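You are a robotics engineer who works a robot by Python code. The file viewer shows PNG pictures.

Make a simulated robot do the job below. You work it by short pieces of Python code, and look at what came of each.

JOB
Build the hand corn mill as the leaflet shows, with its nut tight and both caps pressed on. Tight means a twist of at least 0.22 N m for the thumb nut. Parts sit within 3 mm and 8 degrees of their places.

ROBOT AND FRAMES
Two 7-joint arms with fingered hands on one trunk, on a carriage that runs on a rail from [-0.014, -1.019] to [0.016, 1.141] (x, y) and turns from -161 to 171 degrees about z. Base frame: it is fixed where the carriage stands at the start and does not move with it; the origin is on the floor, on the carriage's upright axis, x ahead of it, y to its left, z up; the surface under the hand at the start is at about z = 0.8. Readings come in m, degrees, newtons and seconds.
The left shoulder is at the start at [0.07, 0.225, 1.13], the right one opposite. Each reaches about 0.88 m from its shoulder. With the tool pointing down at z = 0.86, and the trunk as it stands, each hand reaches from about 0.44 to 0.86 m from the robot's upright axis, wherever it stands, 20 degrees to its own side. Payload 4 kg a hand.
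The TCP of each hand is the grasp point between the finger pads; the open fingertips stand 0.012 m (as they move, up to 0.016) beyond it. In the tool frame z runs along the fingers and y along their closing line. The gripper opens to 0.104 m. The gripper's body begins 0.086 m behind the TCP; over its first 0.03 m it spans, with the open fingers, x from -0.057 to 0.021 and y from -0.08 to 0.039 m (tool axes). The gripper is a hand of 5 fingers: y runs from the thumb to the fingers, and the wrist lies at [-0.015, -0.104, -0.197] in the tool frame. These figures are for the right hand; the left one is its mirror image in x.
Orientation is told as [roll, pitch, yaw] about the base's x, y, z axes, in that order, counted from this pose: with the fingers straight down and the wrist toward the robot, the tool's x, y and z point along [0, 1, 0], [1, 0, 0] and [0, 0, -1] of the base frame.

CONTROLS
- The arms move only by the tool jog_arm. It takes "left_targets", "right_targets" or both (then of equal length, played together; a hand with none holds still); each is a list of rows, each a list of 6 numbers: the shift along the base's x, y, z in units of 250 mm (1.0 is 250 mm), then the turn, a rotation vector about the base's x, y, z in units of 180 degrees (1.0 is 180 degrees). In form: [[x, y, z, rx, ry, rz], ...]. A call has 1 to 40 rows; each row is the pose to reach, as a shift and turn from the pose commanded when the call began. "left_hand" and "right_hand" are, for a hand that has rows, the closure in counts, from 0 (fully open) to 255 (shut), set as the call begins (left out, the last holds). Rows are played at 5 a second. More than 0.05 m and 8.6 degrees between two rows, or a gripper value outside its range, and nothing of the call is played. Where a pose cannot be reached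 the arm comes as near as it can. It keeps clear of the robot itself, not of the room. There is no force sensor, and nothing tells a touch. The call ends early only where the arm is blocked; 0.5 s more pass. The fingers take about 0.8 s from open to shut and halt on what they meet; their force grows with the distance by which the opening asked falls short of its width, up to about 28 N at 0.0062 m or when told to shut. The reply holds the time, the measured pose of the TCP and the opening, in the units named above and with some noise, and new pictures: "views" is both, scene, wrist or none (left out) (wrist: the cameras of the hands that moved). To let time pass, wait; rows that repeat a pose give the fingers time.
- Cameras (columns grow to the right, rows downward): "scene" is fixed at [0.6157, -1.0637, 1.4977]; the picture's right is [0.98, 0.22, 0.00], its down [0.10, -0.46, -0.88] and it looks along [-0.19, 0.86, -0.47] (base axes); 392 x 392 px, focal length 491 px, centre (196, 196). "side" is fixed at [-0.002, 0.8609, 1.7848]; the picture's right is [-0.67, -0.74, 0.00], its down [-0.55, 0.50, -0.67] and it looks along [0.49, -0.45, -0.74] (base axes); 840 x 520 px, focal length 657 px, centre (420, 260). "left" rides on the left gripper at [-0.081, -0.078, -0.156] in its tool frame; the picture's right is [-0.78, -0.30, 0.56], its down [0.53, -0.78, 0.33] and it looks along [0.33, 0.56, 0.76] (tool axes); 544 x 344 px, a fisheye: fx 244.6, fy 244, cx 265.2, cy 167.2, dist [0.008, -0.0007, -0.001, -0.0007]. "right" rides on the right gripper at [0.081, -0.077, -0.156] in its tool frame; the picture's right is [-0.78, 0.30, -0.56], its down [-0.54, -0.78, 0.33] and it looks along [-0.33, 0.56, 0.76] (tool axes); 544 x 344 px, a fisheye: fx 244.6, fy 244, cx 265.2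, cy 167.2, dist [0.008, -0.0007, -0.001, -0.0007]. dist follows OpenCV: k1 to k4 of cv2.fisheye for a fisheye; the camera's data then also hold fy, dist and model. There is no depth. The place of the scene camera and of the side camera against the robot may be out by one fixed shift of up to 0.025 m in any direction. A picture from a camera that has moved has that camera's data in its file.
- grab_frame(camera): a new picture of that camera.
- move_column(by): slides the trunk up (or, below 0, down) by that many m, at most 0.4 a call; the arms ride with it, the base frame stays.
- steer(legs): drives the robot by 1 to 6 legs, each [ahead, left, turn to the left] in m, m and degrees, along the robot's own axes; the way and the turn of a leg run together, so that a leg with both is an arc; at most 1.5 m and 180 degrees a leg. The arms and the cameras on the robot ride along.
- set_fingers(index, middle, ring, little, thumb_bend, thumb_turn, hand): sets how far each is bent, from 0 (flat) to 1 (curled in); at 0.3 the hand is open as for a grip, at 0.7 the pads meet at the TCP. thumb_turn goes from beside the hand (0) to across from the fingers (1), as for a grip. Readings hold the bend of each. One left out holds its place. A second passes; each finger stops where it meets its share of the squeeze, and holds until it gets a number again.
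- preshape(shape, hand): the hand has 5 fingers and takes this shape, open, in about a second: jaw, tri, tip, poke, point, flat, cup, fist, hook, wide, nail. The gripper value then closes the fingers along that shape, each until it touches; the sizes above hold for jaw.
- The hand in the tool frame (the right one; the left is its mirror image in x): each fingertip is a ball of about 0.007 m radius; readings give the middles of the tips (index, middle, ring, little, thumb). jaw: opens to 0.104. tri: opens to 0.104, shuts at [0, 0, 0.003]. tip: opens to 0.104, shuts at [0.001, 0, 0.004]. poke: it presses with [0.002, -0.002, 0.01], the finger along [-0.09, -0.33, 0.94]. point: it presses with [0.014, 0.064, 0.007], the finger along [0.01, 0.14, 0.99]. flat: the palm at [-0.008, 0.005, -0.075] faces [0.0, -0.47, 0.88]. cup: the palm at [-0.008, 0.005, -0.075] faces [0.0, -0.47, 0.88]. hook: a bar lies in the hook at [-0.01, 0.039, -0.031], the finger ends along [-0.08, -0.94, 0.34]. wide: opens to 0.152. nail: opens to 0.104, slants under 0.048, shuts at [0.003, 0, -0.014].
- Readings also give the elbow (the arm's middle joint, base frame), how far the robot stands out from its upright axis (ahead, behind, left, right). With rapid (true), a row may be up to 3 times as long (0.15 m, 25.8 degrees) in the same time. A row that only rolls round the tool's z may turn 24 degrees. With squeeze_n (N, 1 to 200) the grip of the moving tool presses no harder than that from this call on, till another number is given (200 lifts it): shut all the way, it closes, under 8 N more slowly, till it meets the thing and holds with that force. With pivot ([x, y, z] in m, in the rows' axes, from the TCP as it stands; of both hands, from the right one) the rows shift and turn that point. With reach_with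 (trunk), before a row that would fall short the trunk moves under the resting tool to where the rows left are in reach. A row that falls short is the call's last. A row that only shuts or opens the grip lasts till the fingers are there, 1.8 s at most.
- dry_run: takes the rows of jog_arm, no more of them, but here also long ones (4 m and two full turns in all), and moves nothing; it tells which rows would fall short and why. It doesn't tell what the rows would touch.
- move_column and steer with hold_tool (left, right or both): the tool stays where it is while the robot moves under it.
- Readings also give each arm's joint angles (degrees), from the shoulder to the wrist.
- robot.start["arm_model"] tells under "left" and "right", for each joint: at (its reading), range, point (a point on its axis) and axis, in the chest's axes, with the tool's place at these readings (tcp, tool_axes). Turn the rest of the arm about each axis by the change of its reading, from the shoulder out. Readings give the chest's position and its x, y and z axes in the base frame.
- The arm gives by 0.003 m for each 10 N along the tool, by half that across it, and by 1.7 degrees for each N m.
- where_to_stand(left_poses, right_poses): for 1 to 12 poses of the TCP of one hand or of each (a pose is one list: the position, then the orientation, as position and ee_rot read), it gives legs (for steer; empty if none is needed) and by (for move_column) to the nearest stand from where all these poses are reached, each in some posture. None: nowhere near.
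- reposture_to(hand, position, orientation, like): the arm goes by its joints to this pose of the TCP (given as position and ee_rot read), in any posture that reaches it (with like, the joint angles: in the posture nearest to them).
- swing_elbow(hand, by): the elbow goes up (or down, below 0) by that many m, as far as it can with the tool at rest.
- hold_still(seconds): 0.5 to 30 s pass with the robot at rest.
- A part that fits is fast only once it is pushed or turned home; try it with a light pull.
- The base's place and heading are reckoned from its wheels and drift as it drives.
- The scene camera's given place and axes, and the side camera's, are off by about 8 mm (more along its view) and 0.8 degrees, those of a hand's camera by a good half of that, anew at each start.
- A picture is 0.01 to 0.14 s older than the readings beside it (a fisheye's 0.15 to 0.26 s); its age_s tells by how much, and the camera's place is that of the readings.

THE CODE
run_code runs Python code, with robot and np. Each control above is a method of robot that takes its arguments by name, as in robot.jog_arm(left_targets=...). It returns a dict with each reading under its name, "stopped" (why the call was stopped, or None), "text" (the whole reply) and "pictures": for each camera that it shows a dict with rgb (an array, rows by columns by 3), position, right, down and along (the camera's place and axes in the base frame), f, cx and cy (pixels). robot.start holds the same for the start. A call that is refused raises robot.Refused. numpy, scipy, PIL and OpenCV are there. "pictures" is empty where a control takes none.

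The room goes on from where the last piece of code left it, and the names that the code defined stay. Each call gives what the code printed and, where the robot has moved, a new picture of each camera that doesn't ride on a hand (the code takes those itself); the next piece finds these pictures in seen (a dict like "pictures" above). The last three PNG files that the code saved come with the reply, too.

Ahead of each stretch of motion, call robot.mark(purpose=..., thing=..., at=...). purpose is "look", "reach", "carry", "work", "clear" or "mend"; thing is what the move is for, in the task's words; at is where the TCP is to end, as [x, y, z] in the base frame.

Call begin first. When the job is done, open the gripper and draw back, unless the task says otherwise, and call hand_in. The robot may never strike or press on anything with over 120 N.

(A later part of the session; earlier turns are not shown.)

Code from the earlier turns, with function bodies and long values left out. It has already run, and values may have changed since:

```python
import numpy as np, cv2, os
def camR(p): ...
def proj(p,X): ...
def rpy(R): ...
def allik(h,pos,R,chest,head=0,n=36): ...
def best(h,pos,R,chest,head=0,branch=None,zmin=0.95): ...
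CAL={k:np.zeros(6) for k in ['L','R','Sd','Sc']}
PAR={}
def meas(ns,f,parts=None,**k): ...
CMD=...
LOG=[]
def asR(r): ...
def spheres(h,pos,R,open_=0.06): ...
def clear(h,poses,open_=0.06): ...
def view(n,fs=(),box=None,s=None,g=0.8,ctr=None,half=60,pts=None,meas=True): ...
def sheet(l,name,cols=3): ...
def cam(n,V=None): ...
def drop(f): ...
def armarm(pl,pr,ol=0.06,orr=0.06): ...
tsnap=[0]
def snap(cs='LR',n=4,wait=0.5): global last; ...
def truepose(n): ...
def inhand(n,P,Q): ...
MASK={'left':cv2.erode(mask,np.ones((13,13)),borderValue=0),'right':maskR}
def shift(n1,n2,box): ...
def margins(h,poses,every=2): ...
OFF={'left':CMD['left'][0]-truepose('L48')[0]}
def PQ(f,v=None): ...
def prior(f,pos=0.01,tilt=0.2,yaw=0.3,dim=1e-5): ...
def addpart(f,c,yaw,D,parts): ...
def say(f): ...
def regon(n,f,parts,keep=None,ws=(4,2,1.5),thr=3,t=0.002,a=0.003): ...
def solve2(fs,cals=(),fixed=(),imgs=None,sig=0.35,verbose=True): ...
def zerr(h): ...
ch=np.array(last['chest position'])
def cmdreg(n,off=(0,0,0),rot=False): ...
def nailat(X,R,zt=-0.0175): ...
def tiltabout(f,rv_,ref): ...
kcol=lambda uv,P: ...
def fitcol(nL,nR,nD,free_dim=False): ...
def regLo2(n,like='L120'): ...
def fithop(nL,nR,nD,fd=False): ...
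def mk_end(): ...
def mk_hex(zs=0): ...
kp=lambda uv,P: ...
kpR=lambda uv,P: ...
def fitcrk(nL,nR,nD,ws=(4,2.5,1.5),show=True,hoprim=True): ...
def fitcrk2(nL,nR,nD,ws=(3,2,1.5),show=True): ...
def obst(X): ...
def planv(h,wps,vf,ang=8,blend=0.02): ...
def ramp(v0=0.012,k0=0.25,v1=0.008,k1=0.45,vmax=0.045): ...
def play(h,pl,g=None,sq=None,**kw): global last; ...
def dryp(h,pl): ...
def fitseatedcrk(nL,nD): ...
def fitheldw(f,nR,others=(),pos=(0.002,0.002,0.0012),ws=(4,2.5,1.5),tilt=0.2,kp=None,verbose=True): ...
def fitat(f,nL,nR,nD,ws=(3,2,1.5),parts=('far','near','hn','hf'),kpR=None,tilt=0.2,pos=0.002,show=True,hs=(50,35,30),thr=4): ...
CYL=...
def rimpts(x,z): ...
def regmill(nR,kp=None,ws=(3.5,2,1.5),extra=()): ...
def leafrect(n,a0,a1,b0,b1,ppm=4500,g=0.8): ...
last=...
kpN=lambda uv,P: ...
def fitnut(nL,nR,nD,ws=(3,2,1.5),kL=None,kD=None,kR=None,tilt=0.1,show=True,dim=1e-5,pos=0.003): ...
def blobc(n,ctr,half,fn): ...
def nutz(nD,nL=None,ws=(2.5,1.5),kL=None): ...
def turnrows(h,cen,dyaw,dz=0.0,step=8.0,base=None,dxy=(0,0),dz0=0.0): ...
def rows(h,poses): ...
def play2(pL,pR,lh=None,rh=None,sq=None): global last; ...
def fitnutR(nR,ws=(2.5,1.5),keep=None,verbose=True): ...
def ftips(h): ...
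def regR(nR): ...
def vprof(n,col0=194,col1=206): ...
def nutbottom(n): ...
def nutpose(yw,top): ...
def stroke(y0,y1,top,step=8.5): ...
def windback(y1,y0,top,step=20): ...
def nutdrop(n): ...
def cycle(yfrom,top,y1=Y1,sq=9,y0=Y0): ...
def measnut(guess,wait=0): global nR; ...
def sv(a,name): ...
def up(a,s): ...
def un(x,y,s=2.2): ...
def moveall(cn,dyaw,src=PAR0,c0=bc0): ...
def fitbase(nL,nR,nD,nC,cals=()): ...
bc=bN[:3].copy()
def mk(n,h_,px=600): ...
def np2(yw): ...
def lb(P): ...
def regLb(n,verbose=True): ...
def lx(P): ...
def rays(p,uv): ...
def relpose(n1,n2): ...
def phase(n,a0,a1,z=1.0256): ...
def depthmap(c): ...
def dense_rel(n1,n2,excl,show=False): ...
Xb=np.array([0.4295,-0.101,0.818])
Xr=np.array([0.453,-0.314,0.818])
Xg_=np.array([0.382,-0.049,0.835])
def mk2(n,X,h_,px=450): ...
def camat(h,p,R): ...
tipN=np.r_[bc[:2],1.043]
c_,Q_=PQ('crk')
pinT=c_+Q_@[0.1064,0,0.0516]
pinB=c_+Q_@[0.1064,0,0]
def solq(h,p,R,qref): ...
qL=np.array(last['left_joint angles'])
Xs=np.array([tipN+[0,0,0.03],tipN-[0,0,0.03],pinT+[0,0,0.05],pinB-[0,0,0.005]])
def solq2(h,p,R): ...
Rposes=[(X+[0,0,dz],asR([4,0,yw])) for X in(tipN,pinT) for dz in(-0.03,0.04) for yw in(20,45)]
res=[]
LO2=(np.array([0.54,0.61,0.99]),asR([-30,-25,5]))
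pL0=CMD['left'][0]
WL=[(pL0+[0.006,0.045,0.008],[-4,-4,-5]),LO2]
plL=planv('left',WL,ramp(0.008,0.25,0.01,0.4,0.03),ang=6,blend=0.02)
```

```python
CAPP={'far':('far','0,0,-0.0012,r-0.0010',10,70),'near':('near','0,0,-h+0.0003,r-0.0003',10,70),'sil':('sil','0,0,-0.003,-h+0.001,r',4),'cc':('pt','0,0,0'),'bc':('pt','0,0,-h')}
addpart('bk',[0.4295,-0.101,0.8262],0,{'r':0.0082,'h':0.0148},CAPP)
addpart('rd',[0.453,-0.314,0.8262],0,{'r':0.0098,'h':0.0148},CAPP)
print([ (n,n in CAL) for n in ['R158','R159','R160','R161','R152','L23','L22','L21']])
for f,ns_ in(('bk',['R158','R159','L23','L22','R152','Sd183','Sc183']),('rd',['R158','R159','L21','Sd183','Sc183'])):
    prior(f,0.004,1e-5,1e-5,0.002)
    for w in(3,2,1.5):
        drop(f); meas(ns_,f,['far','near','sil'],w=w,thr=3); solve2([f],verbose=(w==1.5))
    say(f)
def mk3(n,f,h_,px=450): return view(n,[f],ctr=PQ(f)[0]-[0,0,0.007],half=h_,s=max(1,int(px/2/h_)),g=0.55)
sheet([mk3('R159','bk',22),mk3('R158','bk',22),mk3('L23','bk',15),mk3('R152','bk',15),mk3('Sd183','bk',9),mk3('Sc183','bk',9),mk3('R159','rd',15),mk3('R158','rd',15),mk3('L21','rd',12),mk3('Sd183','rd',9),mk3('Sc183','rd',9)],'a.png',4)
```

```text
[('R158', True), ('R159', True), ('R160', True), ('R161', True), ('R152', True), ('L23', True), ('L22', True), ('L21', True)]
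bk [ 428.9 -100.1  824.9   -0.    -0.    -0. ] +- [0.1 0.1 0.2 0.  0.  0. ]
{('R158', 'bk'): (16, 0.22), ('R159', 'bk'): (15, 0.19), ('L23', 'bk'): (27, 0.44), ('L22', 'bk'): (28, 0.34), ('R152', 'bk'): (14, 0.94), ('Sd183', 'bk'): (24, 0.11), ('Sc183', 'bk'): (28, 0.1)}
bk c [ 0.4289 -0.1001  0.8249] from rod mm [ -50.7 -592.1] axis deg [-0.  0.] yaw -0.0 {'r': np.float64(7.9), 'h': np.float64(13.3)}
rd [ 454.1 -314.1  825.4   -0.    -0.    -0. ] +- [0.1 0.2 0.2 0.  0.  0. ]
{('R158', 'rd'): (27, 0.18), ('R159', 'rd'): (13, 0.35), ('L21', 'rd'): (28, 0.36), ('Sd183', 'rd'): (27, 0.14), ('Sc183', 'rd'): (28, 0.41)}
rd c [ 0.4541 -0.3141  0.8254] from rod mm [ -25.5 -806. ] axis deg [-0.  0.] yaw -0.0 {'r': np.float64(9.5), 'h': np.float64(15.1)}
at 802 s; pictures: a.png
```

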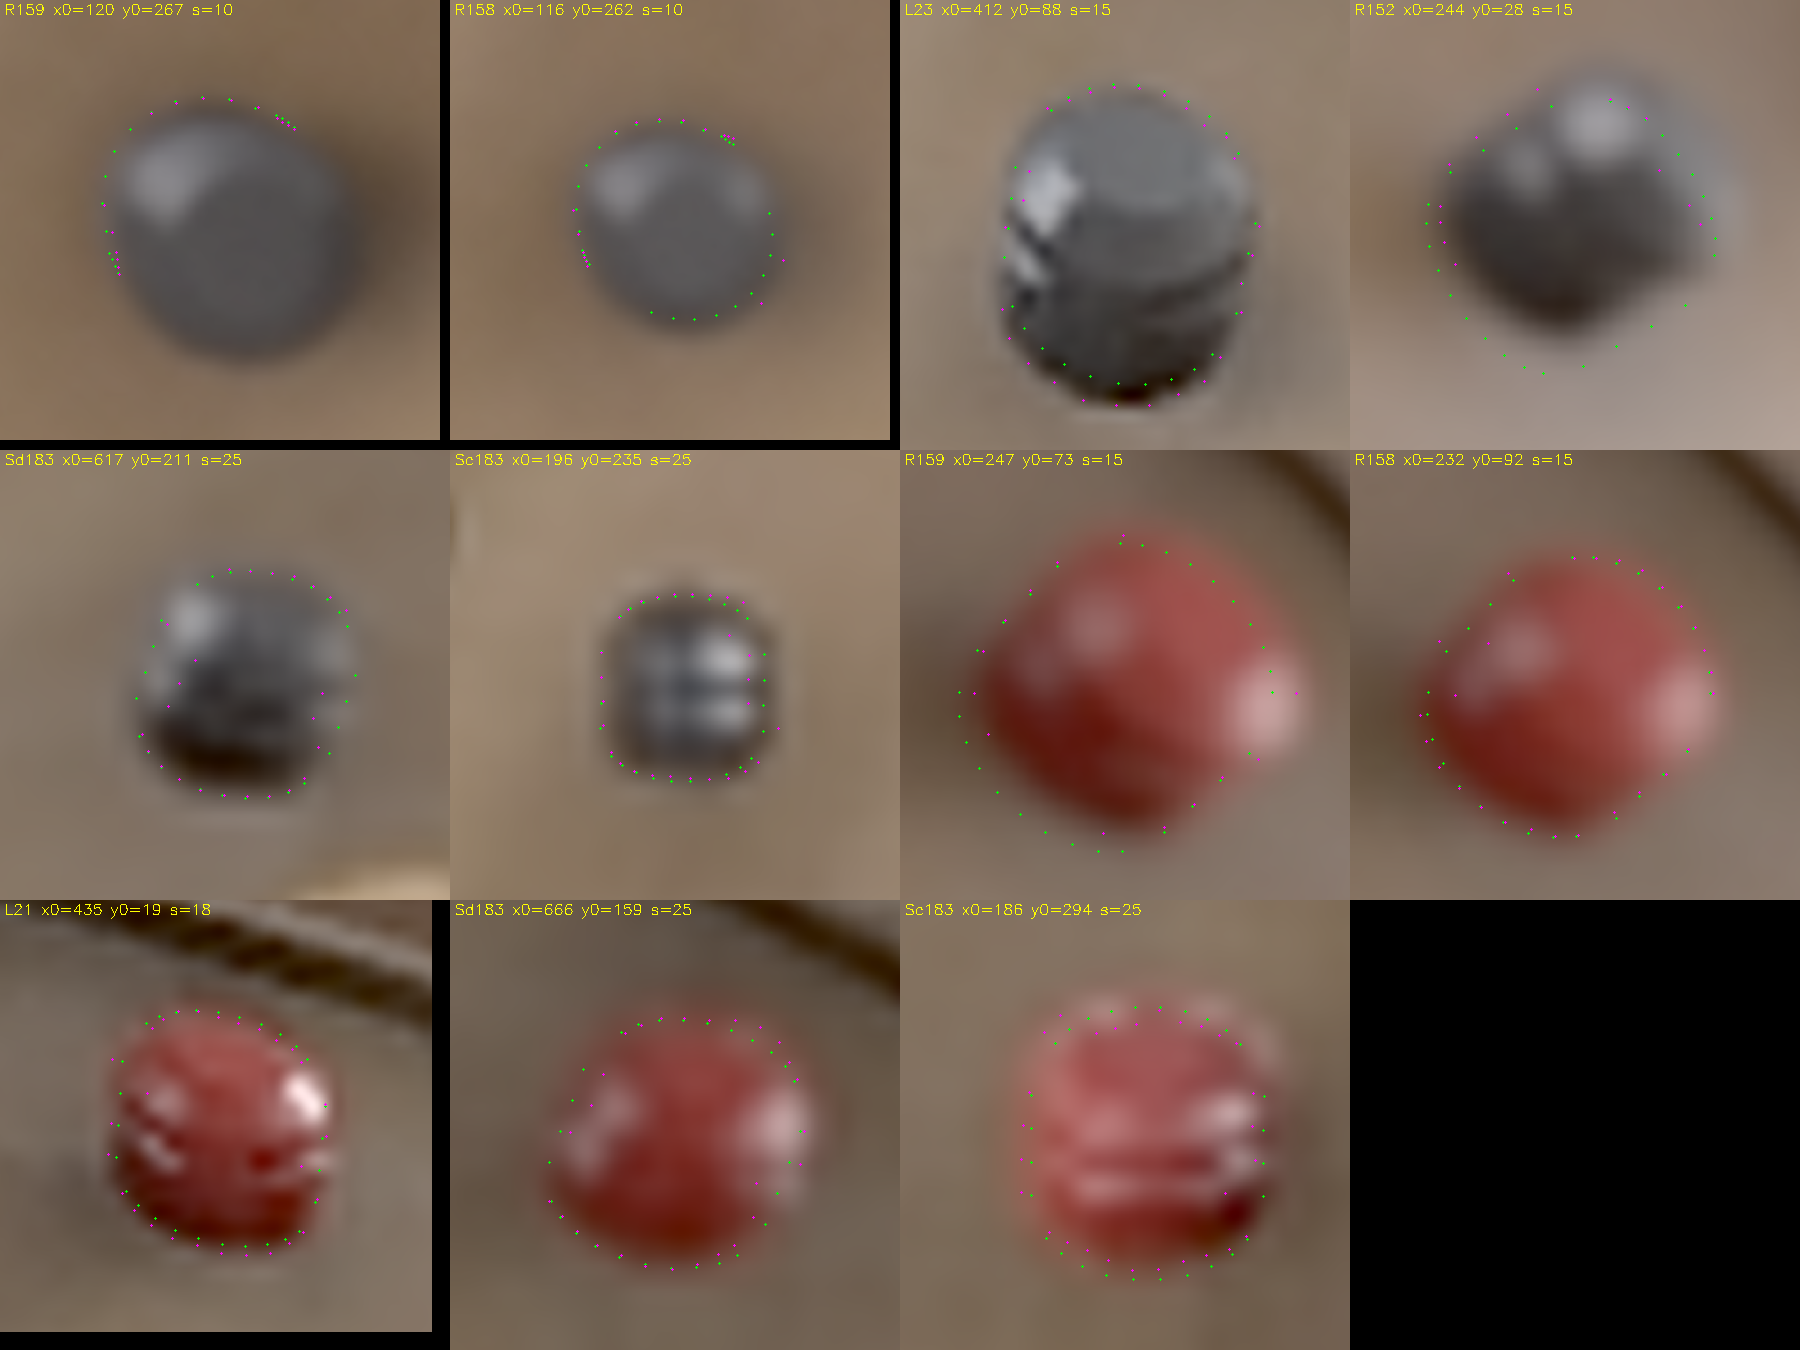

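```python
PAR['bk'][2]=0.8262; PAR['bk'][6:8]=[0.008,0.0148]
YC=30; RC=asR([0,0,YC]); OT=np.array([-0.0005,-0.001,0])
def triat(X,R,ty=0.0012): return np.array(X)-R@np.array([0,ty,0])+OT
pg=triat([0.4289,-0.1001,0.8213],RC); hov=pg+[0,0,0.028]
plR=planv('right',[([0.455,0.10,0.945],[8,-6,36]),([0.438,-0.075,0.895],RC),(hov,RC)],ramp(0.012,0.3,0.008,0.45,0.045),ang=7,blend=0.04)
plL=planv('left',WL,ramp(0.008,0.2,0.008,0.3,0.016),ang=4,blend=0.02)
print(len(plR),len(plL)); n_=max(len(plR),len(plL))
plL2=plL+[plL[-1]]*(n_-len(plL)); plR2=plR+[plR[-1]]*(n_-len(plR))
def gripclear(pl,op):
    m=9
    for p,R in pl:
        X,r_=spheres('right',p,R,op); m=min(m,(np.hypot(np.maximum(np.hypot(X[:,0]-0.382,X[:,1]+0.049)-0.0135,0),np.maximum(X[:,2]-0.852,0))-r_).min())
    return round(m,3)
print(clear('right',plR2,0.03),clear('left',plL2,0.036),gripclear(plR2+[(pg,RC)],0.027),margins('right',plR2))
robot.mark(purpose='reach',thing='black cap',at=[float(x) for x in pg])
r=play2(plL2,plR2,rh=165)
ns=snap('LRDC',n=4,wait=0.5)
cmdreg(ns[1],OT); cmdreg(ns[0],OFF['left'])
sv(up(view(ns[0]),2),'a.png'); sheet([view(ns[1],['bk'],ctr=PQ('bk')[0],half=70,s=6)],'b.png')
```

```text
15 13
{'table': (0.036, 14, 23)} {'rod': (0.023, 0, 14), 'stack1': (0.029, 7, 23), 'stack2': (0.017, 0, 23), 'stack3': (0.009, 0, 14), 'crank': (0.027, 0, 23), 'cw': (0.015, 0, 23)} 0.04 [29, 25, 20, 17, 17, 23, 21, 24, 24]
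t 808.5 left pos [0.5364, 0.604, 0.9938] err mm [-3.6 -6.   3.8] rot [-27.8, -23.6, 3.8] open 0.0562 q [-8.6, 72.1, -3.1, 118.7, -129.1, 23.5, -132.6]
t 808.5 right pos [0.4357, -0.0634, 0.8907] err mm [ 8.3 38.3 41.4] rot [0.9, -0.4, 30.4] open 0.0352 q [119.5, 87.2, -147.7, 119.6, -107.9, 27.7, -172.0]
L189 tcp from cam [0.5378 0.6021 0.9915] [-27.7  -23.59   3.63] minus cmd mm [-2.2 -7.9  1.5]
R189 tcp from cam [ 0.4365 -0.0632  0.8917] [ 0.96 -0.36 30.33] minus cmd mm [ 9.1 38.5 42.4]
at 809 s; pictures: scene, side, a.png, b.png
```

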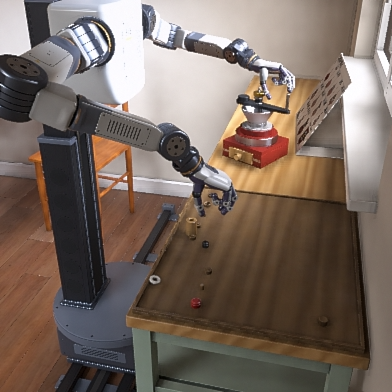

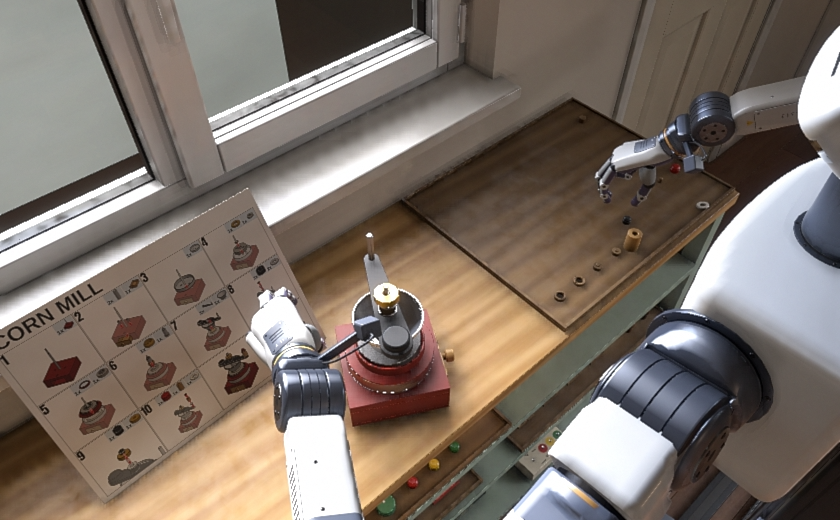

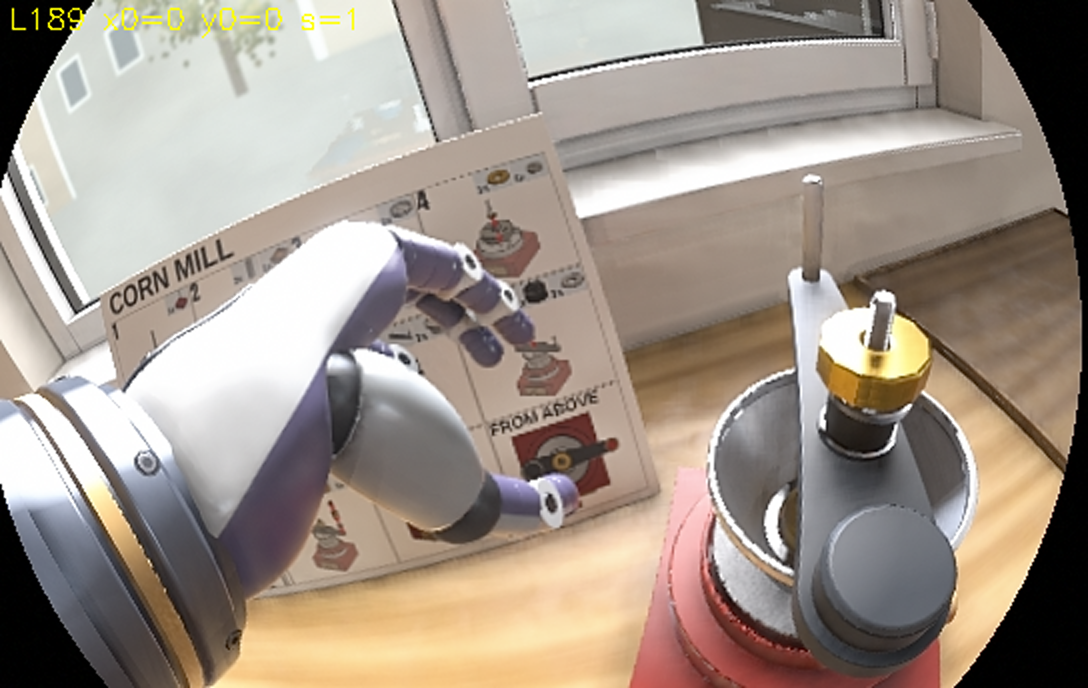

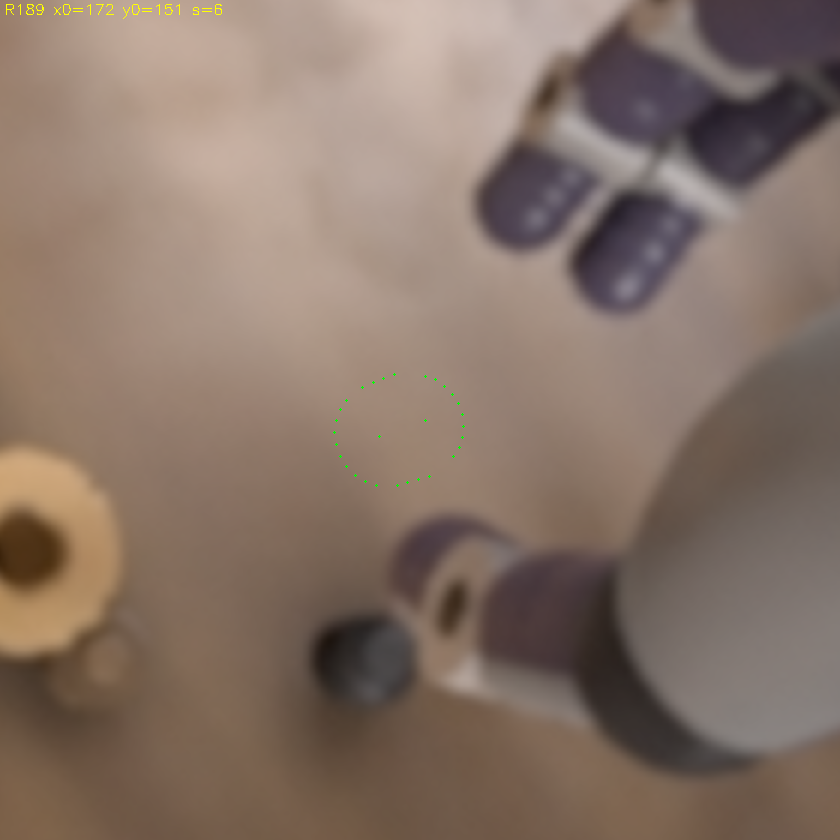

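```python
print(LOG[-1][0]['text'][:700])
for i in range(9,15): print(i,np.round(plR2[i][0],4),np.round(rpy(plR2[i][1]),1),'|',np.round(plL2[i][0],4),np.round(rpy(plL2[i][1]),1))
qR=np.array(last['right_joint angles']); print(qR,last['right_elbow'])
for yw in (0,15,30,45,60):
    print('yaw',yw)
    for s in sorted([s for s in allik('right',pg,asR([0,0,yw]),ch) if s[2][2]>0.95 and s[0]>-12],key=lambda s:(s[1][4]>0,s[2][2])): print('  ',int(s[0]),np.round(s[1]).astype(int),np.round(s[2],2))
```

```text
0.32 -0.16  1.34]
yaw 30
   26 [ -13   34   18  109 -123   71  145] [ 0.03 -0.14  0.97]
   5 [  34  -17   73  109   -1 -109  -97] [0.26 0.14 0.97]
   21 [ -16   41   13  109 -119   64  150] [ 0.02 -0.17  0.99]
   3 [  42  -19   81  109   -9 -109 -106] [0.3  0.15 1.  ]
   17 [ -18   49    8  109 -116   57  154] [ 0.03 -0.2   1.03]
   3 [  51  -20   90  109  -17 -107 -115] [0.33 0.15 1.03]
   13 [ -19   57    3  109 -113   49  159] [ 0.03 -0.23  1.06]
   3 [  59  -19   99  109  -25 -104 -123] [0.35 0.15 1.07]
   8 [ -19   65   -3  109 -111   41  163] [ 0.05 -0.25  1.1 ]
   5 [  67  -17  108  109  -32 -100 -130] [0.38 0.14 1.11]
   4 [ -17   73  -11  109 -109   34  168] [ 0.06 -0.27  1.14]
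   8 [  75  -14  116  109  -38  -95 -137] [0.39 0.12 1.15]
   -1 [  -5   80  -29  109 -108   26  173] [ 0.09 -0.28  1.17]
   12 [  82  -10  124  109  -44  -89 -144] [0.41 0.1  1.18]
   -7 [  48   85  -87  109 -109   18 -180] [ 0.11 -0.28  1.21]
   16 [  88   -5  131  109  -49  -83 -149] [0.41 0.07 1.22]
   9 [  94    0  137  109  -54  -77 -155] [0.41 0.04 1.25]
   -2 [ -63  107   12  109 -167    4 -110] [ 0.17 -0.27  1.27]
   4 [  99    6  143  109  -58  -70 -159] [0.41 0.01 1.28]
   5 [-60 115   3 109 -59  -8 147] [ 0.21 -0.25  1.3 ]
   5 [-60 123  -3 109 -70 -16 165] [ 0.24 -0.23  1.32]
   0 [-61 130  -8 109 -72 -24 173] [ 0.28 -0.2   1.33]
   -6 [-63 138 -13 109 -72 -32 178] [ 0.31 -0.17  1.34]
   35 [-13  34  18 109  57 -71 -35] [ 0.03 -0.14  0.97]
   35 [-16  41  13 109  61 -64 -30] [ 0.02 -0.17  0.99]
   -6 [ 42 -19  81 109 171 109  74] [0.3  0.15 1.  ]
   35 [-18  49   8 109  64 -57 -25] [ 0.03 -0.2   1.03]
   1 [ 51 -20  90 109 163 107  65] [0.33 0.15 1.03]
   35 [-19  57   3 109  67 -49 -21] [ 0.03 -0.23  1.06]
   3 [ 59 -19  99 109 155 104  57] [0.35 0.15 1.07]
   35 [-19  65  -3 109  69 -41 -17] [ 0.05 -0.25  1.1 ]
   5 [ 67 -17 108 109 148 100  50] [0.38 0.14 1.11]
   35 [-17  73 -11 109  71 -34 -12] [ 0.06 -0.27  1.14]
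   8 [ 75 -14 116 109 142  95  43] [0.39 0.12 1.15]
   35 [ -5  80 -29 109  72 -26  -7] [ 0.09 -0.28  1.17]
   12 [ 82 -10 124 109 136  89  36] [0.41 0.1  1.18]
   35 [ 48  85 -87 109  71 -18   0] [ 0.11 -0.28  1.21]
   16 [ 88  -5 131 109 131  83  31] [0.41 0.07 1.22]
   9 [ 94   0 137 109 126  77  25] [0.41 0.04 1.25]
   2 [-63 107  12 109  13  -4  70] [ 0.17 -0.27  1.27]
   4 [ 99   6 143 109 122  70  21] [0.41 0.01 1.28]
   5 [-60 115   3 109 121   8 -33] [ 0.21 -0.25  1.3 ]
   5 [-60 123  -3 109 110  16 -15] [ 0.24 -0.23  1.32]
   4 [-61 130  -8 109 108  24  -7] [ 0.28 -0.2   1.33]
   2 [-63 138 -13 109 108  32  -2] [ 0.31 -0.17  1.34]
yaw 45
   35 [  -8   34   18  104 -115   79  129] [ 0.05 -0.14  0.96]
   -1 [  38  -14   74  104   -6 -117 -112] [0.28 0.12 0.98]
   40 [ -11   41   13  104 -110   72  132] [ 0.05 -0.17  0.99]
   0 [  46  -16   83  104  -16 -115 -121] [0.31 0.13 1.01]
   37 [ -13   49    8  104 -105   64  135] [ 0.04 -0.2   1.02]
   2 [  54  -16   91  104  -25 -112 -129] [0.34 0.13 1.05]
   35 [ -14   56    2  104 -101   56  137] [ 0.05 -0.23  1.05]
   6 [  62  -15  100  104  -34 -108 -136] [0.37 0.13 1.08]
   33 [-14  64  -5 104 -96  48 138] [ 0.06 -0.25  1.09]
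   9 [  69  -13  108  104  -42 -103 -143] [0.39 0.12 1.12]
   33 [-10  71 -14 104 -90  40 139] [ 0.07 -0.26  1.13]
   12 [  76  -11  116  104  -49  -98 -149] [0.4  0.1  1.15]
   33 [  1  79 -32 104 -84  32 138] [ 0.09 -0.27  1.16]
   16 [  83   -7  124  104  -55  -91 -154] [0.41 0.08 1.19]
   37 [ 41  83 -78 104 -75  24 135] [ 0.12 -0.28  1.2 ]
   13 [  89   -2  131  104  -61  -84 -158] [0.41 0.05 1.22]
   9 [  95   81 -138  104  -61   17  126] [ 0.14 -0.28  1.23]
   9 [  95    3  137  104  -66  -77 -162] [0.41 0.02 1.26]
   3 [ 100    9  143  104  -71  -70 -165] [ 0.41 -0.01  1.28]
   3 [ -62  113    7  104 -161  -10 -123] [ 0.21 -0.25  1.29]
   4 [ -61  121    0  104 -125  -15 -154] [ 0.24 -0.23  1.31]
   4 [ -62  129   -6  104 -108  -22 -165] [ 0.27 -0.21  1.32]
   2 [ -64  136  -11  104  -99  -30 -170] [ 0.3  -0.18  1.33]
   0 [ -66  144  -16  104  -92  -38 -171] [ 0.33 -0.15  1.33]
   -1 [  31  -12   66  104    4 -117 -103] [0.25 0.11 0.96]
   35 [ -8  34  18 104  65 -79 -51] [ 0.05 -0.14  0.96]
   -9 [ 38 -14  74 104 174 117  68] [0.28 0.12 0.98]
   40 [-11  41  13 104  70 -72 -48] [ 0.05 -0.17  0.99]
   0 [ 46 -16  83 104 164 115  59] [0.31 0.13 1.01]
   40 [-13  49   8 104  75 -64 -45] [ 0.04 -0.2   1.02]
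   2 [ 54 -16  91 104 155 112  51] [0.34 0.13 1.05]
   40 [-14  56   2 104  79 -56 -43] [ 0.05 -0.23  1.05]
   6 [ 62 -15 100 104 146 108  44] [0.37 0.13 1.08]
   40 [-14  64  -5 104  84 -48 -42] [ 0.06 -0.25  1.09]
   9 [ 69 -13 108 104 138 103  37] [0.39 0.12 1.12]
   40 [-10  71 -14 104  90 -40 -41] [ 0.07 -0.26  1.13]
   12 [ 76 -11 116 104 131  98  31] [0.4  0.1  1.15]
   40 [  1  79 -32 104  96 -32 -42] [ 0.09 -0.27  1.16]
   16 [ 83  -7 124 104 125  91  26] [0.41 0.08 1.19]
   40 [ 41  83 -78 104 105 -24 -45] [ 0.12 -0.28  1.2 ]
   16 [ 89  -2 131 104 119  84  22] [0.41 0.05 1.22]
   9 [  95   81 -138  104  119  -17  -54] [ 0.14 -0.28  1.23]
   9 [ 95   3 137 104 114  77  18] [0.41 0.02 1.26]
   3 [100   9 143 104 109  70  15] [ 0.41 -0.01  1.28]
   3 [-62 113   7 104  19  10  57] [ 0.21 -0.25  1.29]
   4 [-61 121   0 104  55  15  26] [ 0.24 -0.23  1.31]
   4 [-62 129  -6 104  72  22  15] [ 0.27 -0.21  1.32]
   2 [-64 136 -11 104  81  30  10] [ 0.3  -0.18  1.33]
   0 [-66 144 -16 104  88  38   9] [ 0.33 -0.15  1.33]
yaw 60
   26 [  -3   34   16   98 -111   88  114] [ 0.08 -0.14  0.96]
   -8 [  34   -9   67   98   -2 -123 -117] [0.27 0.09 0.97]
   34 [  -5   41   11   98 -105   81  117] [ 0.07 -0.17  0.99]
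   -7 [  41  -12   75   98  -14 -122 -126] [0.3  0.11 0.99]
   41 [ -7  49   5  98 -99  73 118] [ 0.07 -0.2   1.02]
   -4 [  49  -13   83   98  -24 -120 -135] [0.33 0.12 1.02]
   45 [ -7  56  -1  98 -93  65 119] [ 0.07 -0.22  1.05]
   0 [  56  -13   92   98  -34 -116 -142] [0.35 0.12 1.06]
   45 [ -6  63  -9  98 -87  58 119] [ 0.08 -0.24  1.09]
   3 [  64  -13  100   98  -43 -111 -149] [0.37 0.11 1.09]
   45 [ -1  70 -20  98 -80  50 118] [ 0.09 -0.26  1.12]
   9 [  71  -11  109   98  -51 -105 -154] [0.39 0.1  1.13]
   45 [ 12  77 -40  98 -72  42 115] [ 0.11 -0.27  1.16]
   12 [  78   -8  117   98  -59  -99 -159] [0.4  0.09 1.16]
   45 [ 45  81 -79  98 -61  35 111] [ 0.13 -0.27  1.19]
   9 [  84   -4  124   98  -65  -92 -163] [0.41 0.07 1.2 ]
   20 [  86   79 -126   98  -48   29  102] [ 0.15 -0.27  1.22]
   6 [  90    0  131   98  -72  -85 -166] [0.41 0.04 1.23]
   4 [  95    5  138   98  -78  -77 -168] [0.41 0.01 1.26]
   3 [ 100   11  144   98  -83  -70 -169] [ 0.4  -0.02  1.28]
   1 [ -64  121    5   98 -160  -23 -131] [ 0.24 -0.23  1.3 ]
   2 [ -64  128   -2   98 -139  -27 -147] [ 0.27 -0.21  1.32]
   1 [ -65  135   -8   98 -124  -32 -157] [ 0.3  -0.18  1.33]
   26 [ -3  34  16  98  69 -88 -66] [ 0.08 -0.14  0.96]
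   34 [ -5  41  11  98  75 -81 -63] [ 0.07 -0.17  0.99]
   -7 [ 41 -12  75  98 166 122  54] [0.3  0.11 0.99]
   41 [ -7  49   5  98  81 -73 -62] [ 0.07 -0.2   1.02]
   -4 [ 49 -13  83  98 156 120  45] [0.33 0.12 1.02]
   45 [ -7  56  -1  98  87 -65 -61] [ 0.07 -0.22  1.05]
   0 [ 56 -13  92  98 146 116  38] [0.35 0.12 1.06]
   45 [ -6  63  -9  98  93 -58 -61] [ 0.08 -0.24  1.09]
   3 [ 64 -13 100  98 137 111  31] [0.37 0.11 1.09]
   45 [ -1  70 -20  98 100 -50 -62] [ 0.09 -0.26  1.12]
   9 [ 71 -11 109  98 129 105  26] [0.39 0.1  1.13]
   45 [ 12  77 -40  98 108 -42 -65] [ 0.11 -0.27  1.16]
   15 [ 78  -8 117  98 121  99  21] [0.4  0.09 1.16]
   45 [ 45  81 -79  98 119 -35 -69] [ 0.13 -0.27  1.19]
   18 [ 84  -4 124  98 115  92  17] [0.41 0.07 1.2 ]
   20 [  86   79 -126   98  132  -29  -78] [ 0.15 -0.27  1.22]
   15 [ 90   0 131  98 108  85  14] [0.41 0.04 1.23]
   9 [ 95   5 138  98 102  77  12] [0.41 0.01 1.26]
   3 [100  11 144  98  97  70  11] [ 0.4  -0.02  1.28]
   1 [-64 121   5  98  20  23  49] [ 0.24 -0.23  1.3 ]
   2 [-64 128  -2  98  41  27  33] [ 0.27 -0.21  1.32]
   1 [-65 135  -8  98  56  32  23] [ 0.3  -0.18  1.33]
at 809 s; pictures: none, as the robot has not moved
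```

```python
print(LOG[-1][0]['text'][:500])
for i in range(10,15): print(i,np.round(plR2[i][0],4),np.round(rpy(plR2[i][1]),1),'|',np.round(plL2[i][0],4),np.round(rpy(plL2[i][1]),1))
def cont(p,R):
    o=[s for s in allik('right',np.array(p),R,ch,n=72) if s[2][2]>1.0 and s[1][4]<0 and s[1][5]>8 and s[1][6]<20 and s[2][1]<-0.03]
    return max(o,key=lambda s:s[0]) if o else (-99,np.zeros(7),np.zeros(3))
for nm,X in(('bk',pg),('rd',[0.454,-0.314,0.821]),('grip',[0.382,-0.049,0.835]),('ww',[0.348,-0.257,0.803]),('rod',tipN),('pin',pinT)):
    print(nm,[(yw,int(cont(X,asR([0,0,yw]))[0])) for yw in range(-100,61,10)])
for yw in(10,0,-10,-20,-30): s=cont(pg,asR([0,0,yw])); print(yw,int(s[0]),np.round(s[1]),np.round(s[2],2))
```

```text
time: 808.5
left_position: [0.5364, 0.604, 0.9938]
left_ee_rot: [-27.8, -23.6, 3.8]
left_opening: 0.0562
left_shape: tri
left_bend: [0.48, 0.48, 0.95, 0.96, 0.49, 1.0]
left_fingertips: [[-0.0085, 0.035, 0.0044], [0.0091, 0.0348, 0.0045], [0.0244, -0.0078, -0.0551], [0.0362, -0.0084, -0.0612], [0.0, -0.0364, 0.0033]]
left_joint angles: [-8.6, 72.1, -3.1, 118.7, -129.1, 23.5, -132.6]
left_elbow: [0.0762, 0.8305, 1.1231]
right_position: [0.4357, -0.0634, 0.8907]
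right_ee_rot: [0.9, -0.4, 30.4]
righ
10 [ 0.4405 -0.0478  0.9021] [ 1.3 -0.9 31. ] | [0.5295 0.5958 0.9983] [-24.4 -21.3   2.2]
11 [ 0.4358 -0.0755  0.8848] [ 0.3 -0.2 30.2] | [0.5354 0.6038 0.9936] [-27.5 -23.4   3.7]
12 [ 0.432  -0.09    0.8693] [ 0.  0. 30.] | [0.54 0.61 0.99] [-30. -25.   5.]
13 [ 0.4292 -0.0971  0.8572] [ 0.  0. 30.] | [0.54 0.61 0.99] [-30. -25.   5.]
14 [ 0.4274 -0.1017  0.8493] [ 0.  0. 30.] | [0.54 0.61 0.99] [-30. -25.   5.]
bk [(-100, 22), (-90, 25), (-80, 25), (-70, 21), (-60, 16), (-50, 10), (-40, 5), (-30, 0), (-20, 2), (-10, 8), (0, 17), (10, 23), (20, 26), (30, -2), (40, -99), (50, -99), (60, -99)]
rd [(-100, 35), (-90, 32), (-80, 28), (-70, 24), (-60, 21), (-50, 19), (-40, 20), (-30, 26), (-20, 35), (-10, 17), (0, -99), (10, -99), (20, -99), (30, -99), (40, -99), (50, -99), (60, -99)]
grip [(-100, 19), (-90, 18), (-80, 20), (-70, 17), (-60, 15), (-50, 9), (-40, 2), (-30, -3), (-20, -5), (-10, 0), (0, 9), (10, 16), (20, 18), (30, 21), (40, 8), (50, -99), (60, -99)]
ww [(-100, 27), (-90, 21), (-80, 14), (-70, 9), (-60, 4), (-50, 1), (-40, 5), (-30, 14), (-20, 19), (-10, 10), (0, 14), (10, -99), (20, -99), (30, -99), (40, -99), (50, -99), (60, -99)]
rod [(-100, -99), (-90, -99), (-80, -99), (-70, -99), (-60, -99), (-50, -99), (-40, -99), (-30, -99), (-20, -99), (-10, -99), (0, -99), (10, -99), (20, -99), (30, -99), (40, -99), (50, -99), (60, -99)]
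pin [(-100, -99), (-90, -99), (-80, -99), (-70, -99), (-60, -99), (-50, -99), (-40, -99), (-30, -99), (-20, -99), (-10, -99), (0, -99), (10, -99), (20, -99), (30, -99), (40, -99), (50, -99), (60, -99)]
10 23 [ -17.   75.  -16.  115. -141.   35. -145.] [ 0.07 -0.27  1.15]
0 17 [ -21.   55.    0.  117. -146.   52. -151.] [ 0.02 -0.22  1.05]
-10 8 [ -20.   48.    2.  119. -155.   60. -145.] [ 0.02 -0.2   1.02]
-20 2 [ -14.   62.  -13.  121. -162.   62. -116.] [ 0.05 -0.24  1.08]
-30 0 [  57.   77.  -99.  121. -163.   62.  -76.] [ 0.15 -0.27  1.19]
at 809 s; pictures: none, as the robot has not moved
```

```python
CMD['left']=plL2[11]
d_=robot.dry_run(right_targets=[[0,0,0,0,0,0]]); print(d_['text'][:600]); 
import re, json
ft=np.array(json.loads(d_['text'].split('(base frame): ')[1].split('\n')[0])); Rm=asR(last['right_ee_rot'])
print('cmd from tips',np.round((ft-np.array(last['right_fingertips'])@Rm.T).mean(0),4), last['right_position'], plR2[11][0])
print([l for l in LOG[-1][0]['text'].split('\n') if 'short' in l or 'row' in l])
```

```text
every row is in reach
right fingertips at the last pose, as now bent (base frame): [[0.454, -0.043, 0.886], [0.463, -0.059, 0.886], [0.444, -0.09, 0.945], [0.449, -0.1, 0.952], [0.415, -0.077, 0.887]]
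cmd from tips [ 0.4371 -0.0636  0.8901] [0.4357, -0.0634, 0.8906] [ 0.4358 -0.0755  0.8848]
['right hand out of reach, approached as far as the arm can: row 12 (row 12: joint 3, 7 at its end (1 is at the shoulder); short by 0.012 m and 0.0 degrees)']
at 809 s; pictures: scene, side
```

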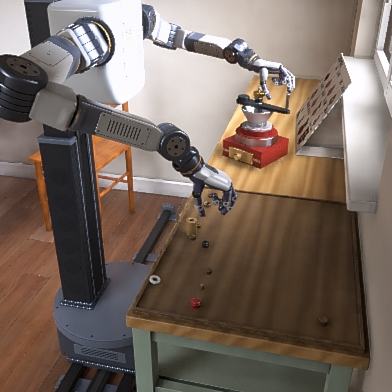

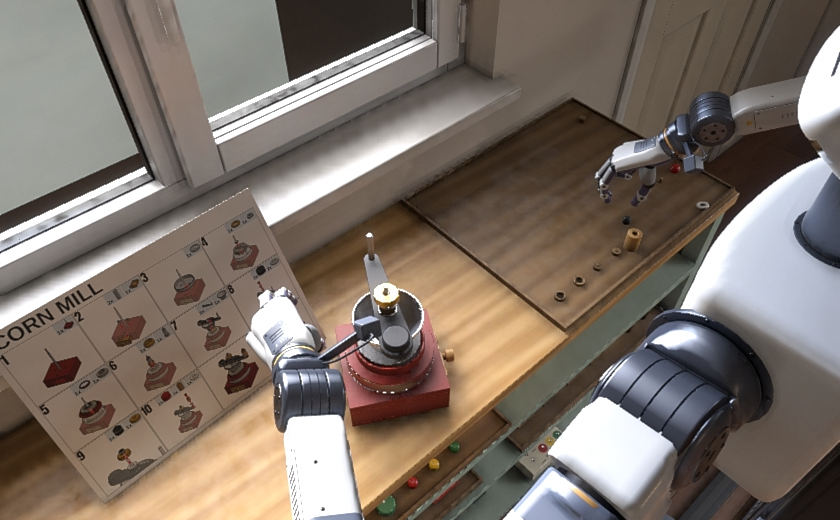

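```python
CMD['right']=(np.array([0.4364,-0.0635,0.8905]),asR([0.6,-0.35,30.3]))
YC=10; RC=asR([0,0,YC]); pg=triat([0.4289,-0.1001,0.8213],RC); hov=pg+[0,0,0.028]
plR=planv('right',[([0.435,-0.076,0.882],[0,0,17]),(hov,RC)],ramp(0.006,0.3,0.008,0.45,0.02),ang=6,blend=0.02)
print(gripclear(plR+[(pg,RC)],0.027))
print(dryp('right',plR+[(pg,RC)]))
```

```text
0.031
7 rows: every row is in reach
right 
True
at 809 s; pictures: scene, side
```

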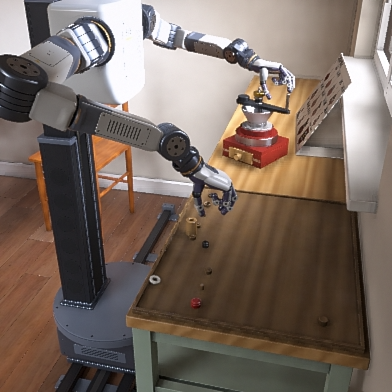

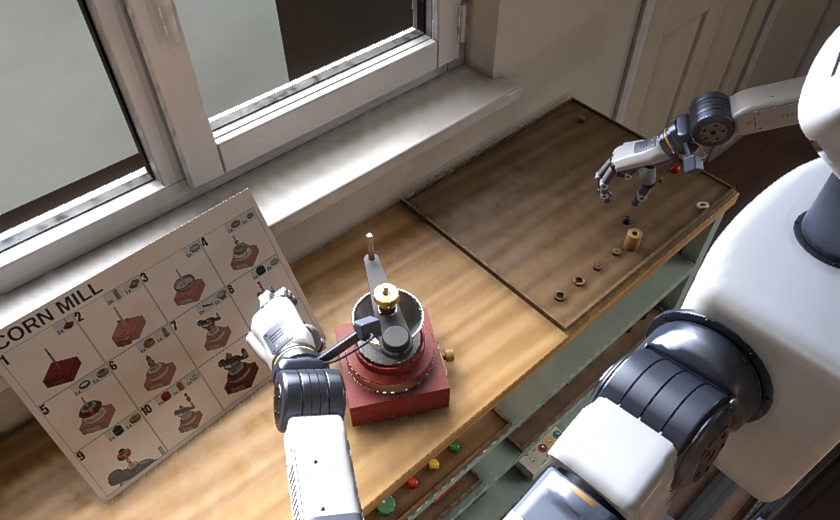

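```python
_play0=play
def play(h,pl,g=None,sq=None,**kw):
    r=_play0(h,pl,g,sq,**kw)
    for l in r['text'].split('\n'):
        if 'out of reach' in l or 'short by' in l: print('!!! SHORT:',l)
    return r
robot.mark(purpose='reach',thing='black cap',at=[float(x) for x in pg])
r=play('right',plR)
ns=snap('R',n=4,wait=0.5); nR=ns[0]
cmdreg(nR,OT); drop('bk')
regon(nR,'bk',['far','near','sil'],ws=(4,2.5,1.5),t=0.002,a=0.0015)
c_in=inhand(nR,PQ('bk')[0],np.eye(3))[0]; print('cap top in tool',np.round(c_in*1000,1))
sheet([view(nR,['bk'],ctr=PQ('bk')[0],half=60,s=8)],'b.png')
```

```text
t 810.5 right pos [0.4285, -0.1012, 0.8486] err mm [ 1.3  0.1 -0.7] rot [0.4, -0.1, 10.1] open 0.0352 q [110.8, 88.0, -147.8, 119.6, -144.4, 28.3, -126.5]
R190 tcp from cam [ 0.4286 -0.1003  0.8489] [ 0.25 -0.14 10.23] minus cmd mm [ 1.4  1.  -0.4]
reg R190 [-2.6 -1.2  0.8 -0.1  0.2 -0.2] cmd-true [ 1.2  0.2 -0.5] [ 0.25 -0.13 10.22]
cap top in tool [ 0.8  3.  23.6]
at 811 s; pictures: scene, side, b.png
```

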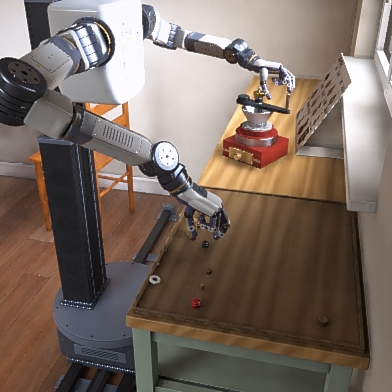

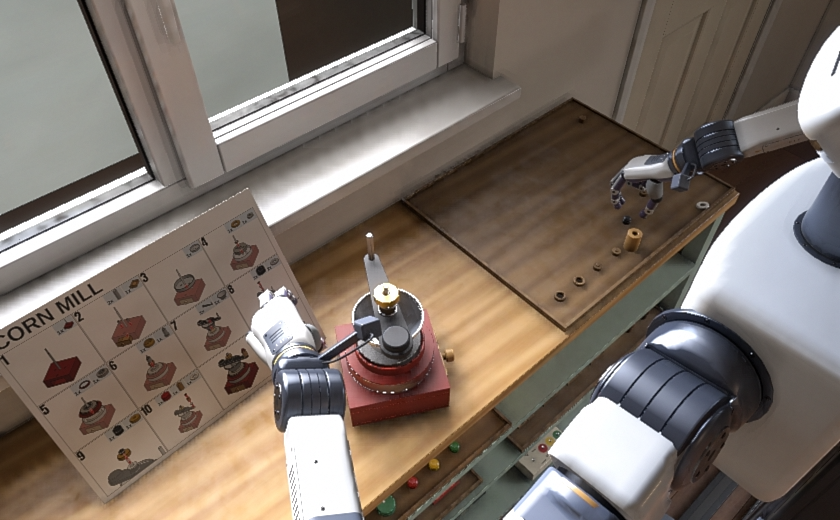

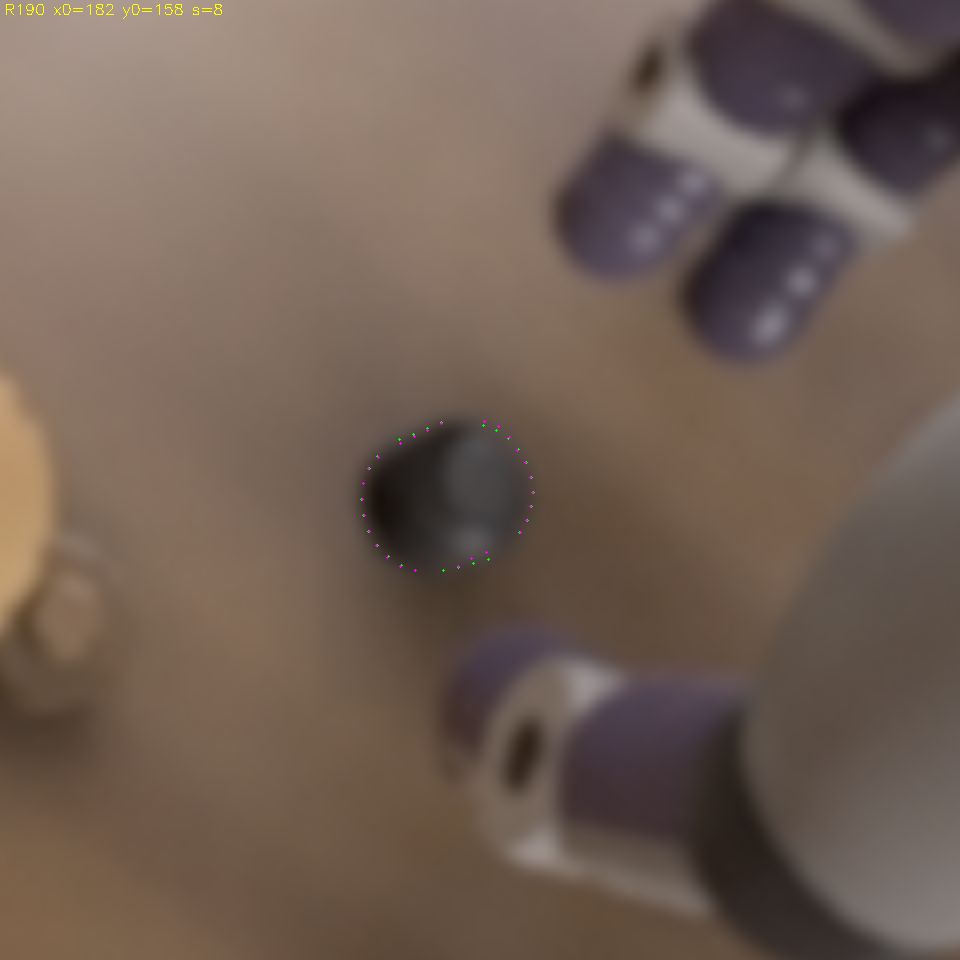

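```python
pg2=pg+RC@np.array([0.0006,0.0015,0])
pl=[(pg2+[0,0,dz],RC) for dz in(0.021,0.012,0.005,0.0015,0.0)]
r=play('right',pl)
print('zerr',zerr('right'))
r=play('right',[CMD['right']],g=255,sq=10); print(ftips('right'))
ns=snap('R',n=4,wait=0.5); nR=ns[0]; CAL[nR]=np.zeros(6); cmdreg(nR,[0.001,0,0])
sheet([view(nR,['bk'],ctr=PQ('bk')[0],half=45,s=10,meas=False)],'b.png')
```

```text
t 812.4 right pos [0.4302, -0.1011, 0.8206] err mm [ 1.6 -0.6 -0.7] rot [0.4, -0.1, 10.1] open 0.0352 q [103.1, 83.0, -146.4, 116.3, -156.9, 24.6, -112.1]
zerr -0.0007000000000000339
t 814.5 right pos [0.4301, -0.1009, 0.8208] err mm [ 1.5 -0.4 -0.5] rot [0.3, -0.1, 10.1] open 0.0048 q [103.1, 83.0, -146.4, 116.4, -156.8, 24.7, -112.2]
[[8.7, 14.7, 4.9], [-8.1, 7.1, 3.4], [0.2, -9.4, 3.1]]
R191 tcp from cam [ 0.43   -0.1004  0.8207] [ 0.21 -0.17 10.22] minus cmd mm [ 1.4  0.1 -0.6]
at 815 s; pictures: scene, side, b.png
```

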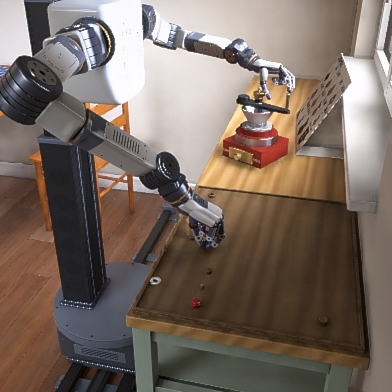

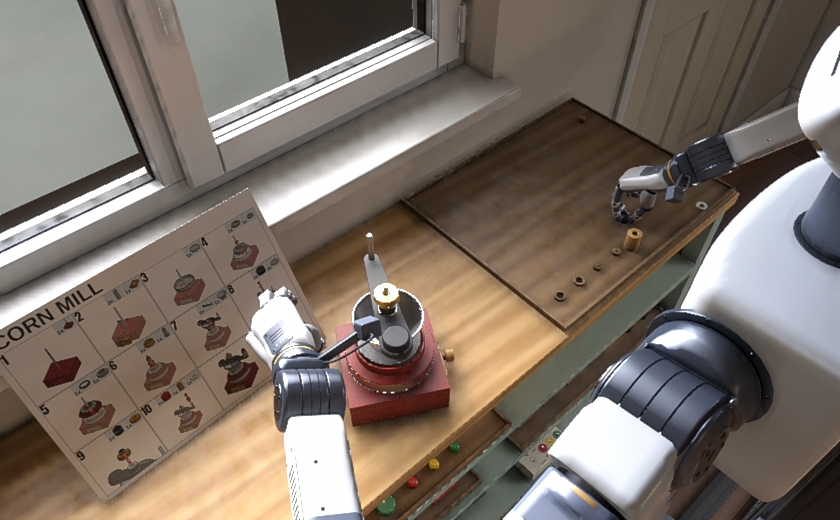

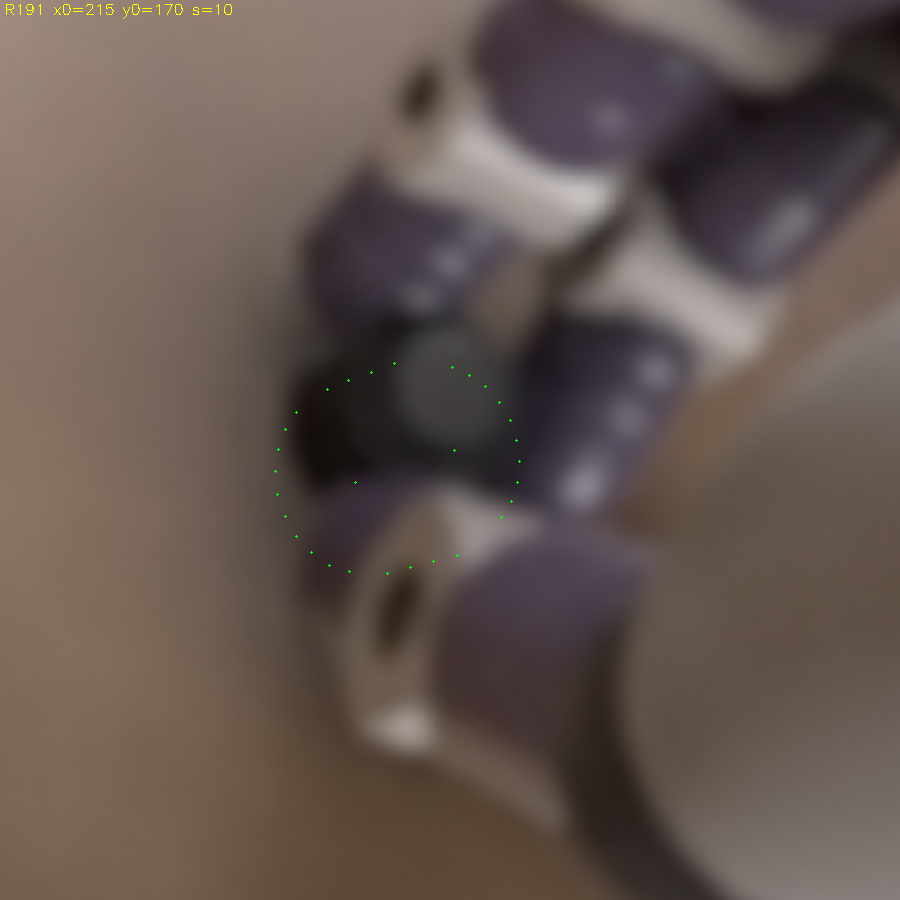

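```python
print(ftips('right'),last['right_opening'],last['right_bend'],last['time'])
last=robot.hold_still(seconds=1.0); tsnap[0]=last['time']
print(ftips('right'),last['right_opening'],last['right_bend'],last['time'])
ns=snap('R',n=6,wait=0); cmdreg(ns[0],[0.001,0,0])
print(shift('R191',ns[0],(244,200,268,218)))
sheet([view(n,[],box=(230,180,290,240),s=14,g=0.5) for n in('R191',ns[0])],'b.png')
```

```text
[[8.7, 14.7, 4.9], [-8.1, 7.1, 3.4], [0.2, -9.4, 3.1]] 0.005 [0.63, 0.7, 1.0, 1.0, 0.68, 1.0] 815.0
[[10.5, 13.5, 4.9], [-8.1, 7.1, 3.4], [-1.3, -9.6, 3.1]] 0.005 [0.64, 0.7, 1.0, 1.0, 0.68, 1.0] 816.0
R192 tcp from cam [ 0.4299 -0.1005  0.8207] [ 0.21 -0.16 10.22] minus cmd mm [ 1.3 -0.  -0.6]
(array([-0.09,  0.  ]), 0.99)
at 816 s; pictures: scene, side, b.png
```

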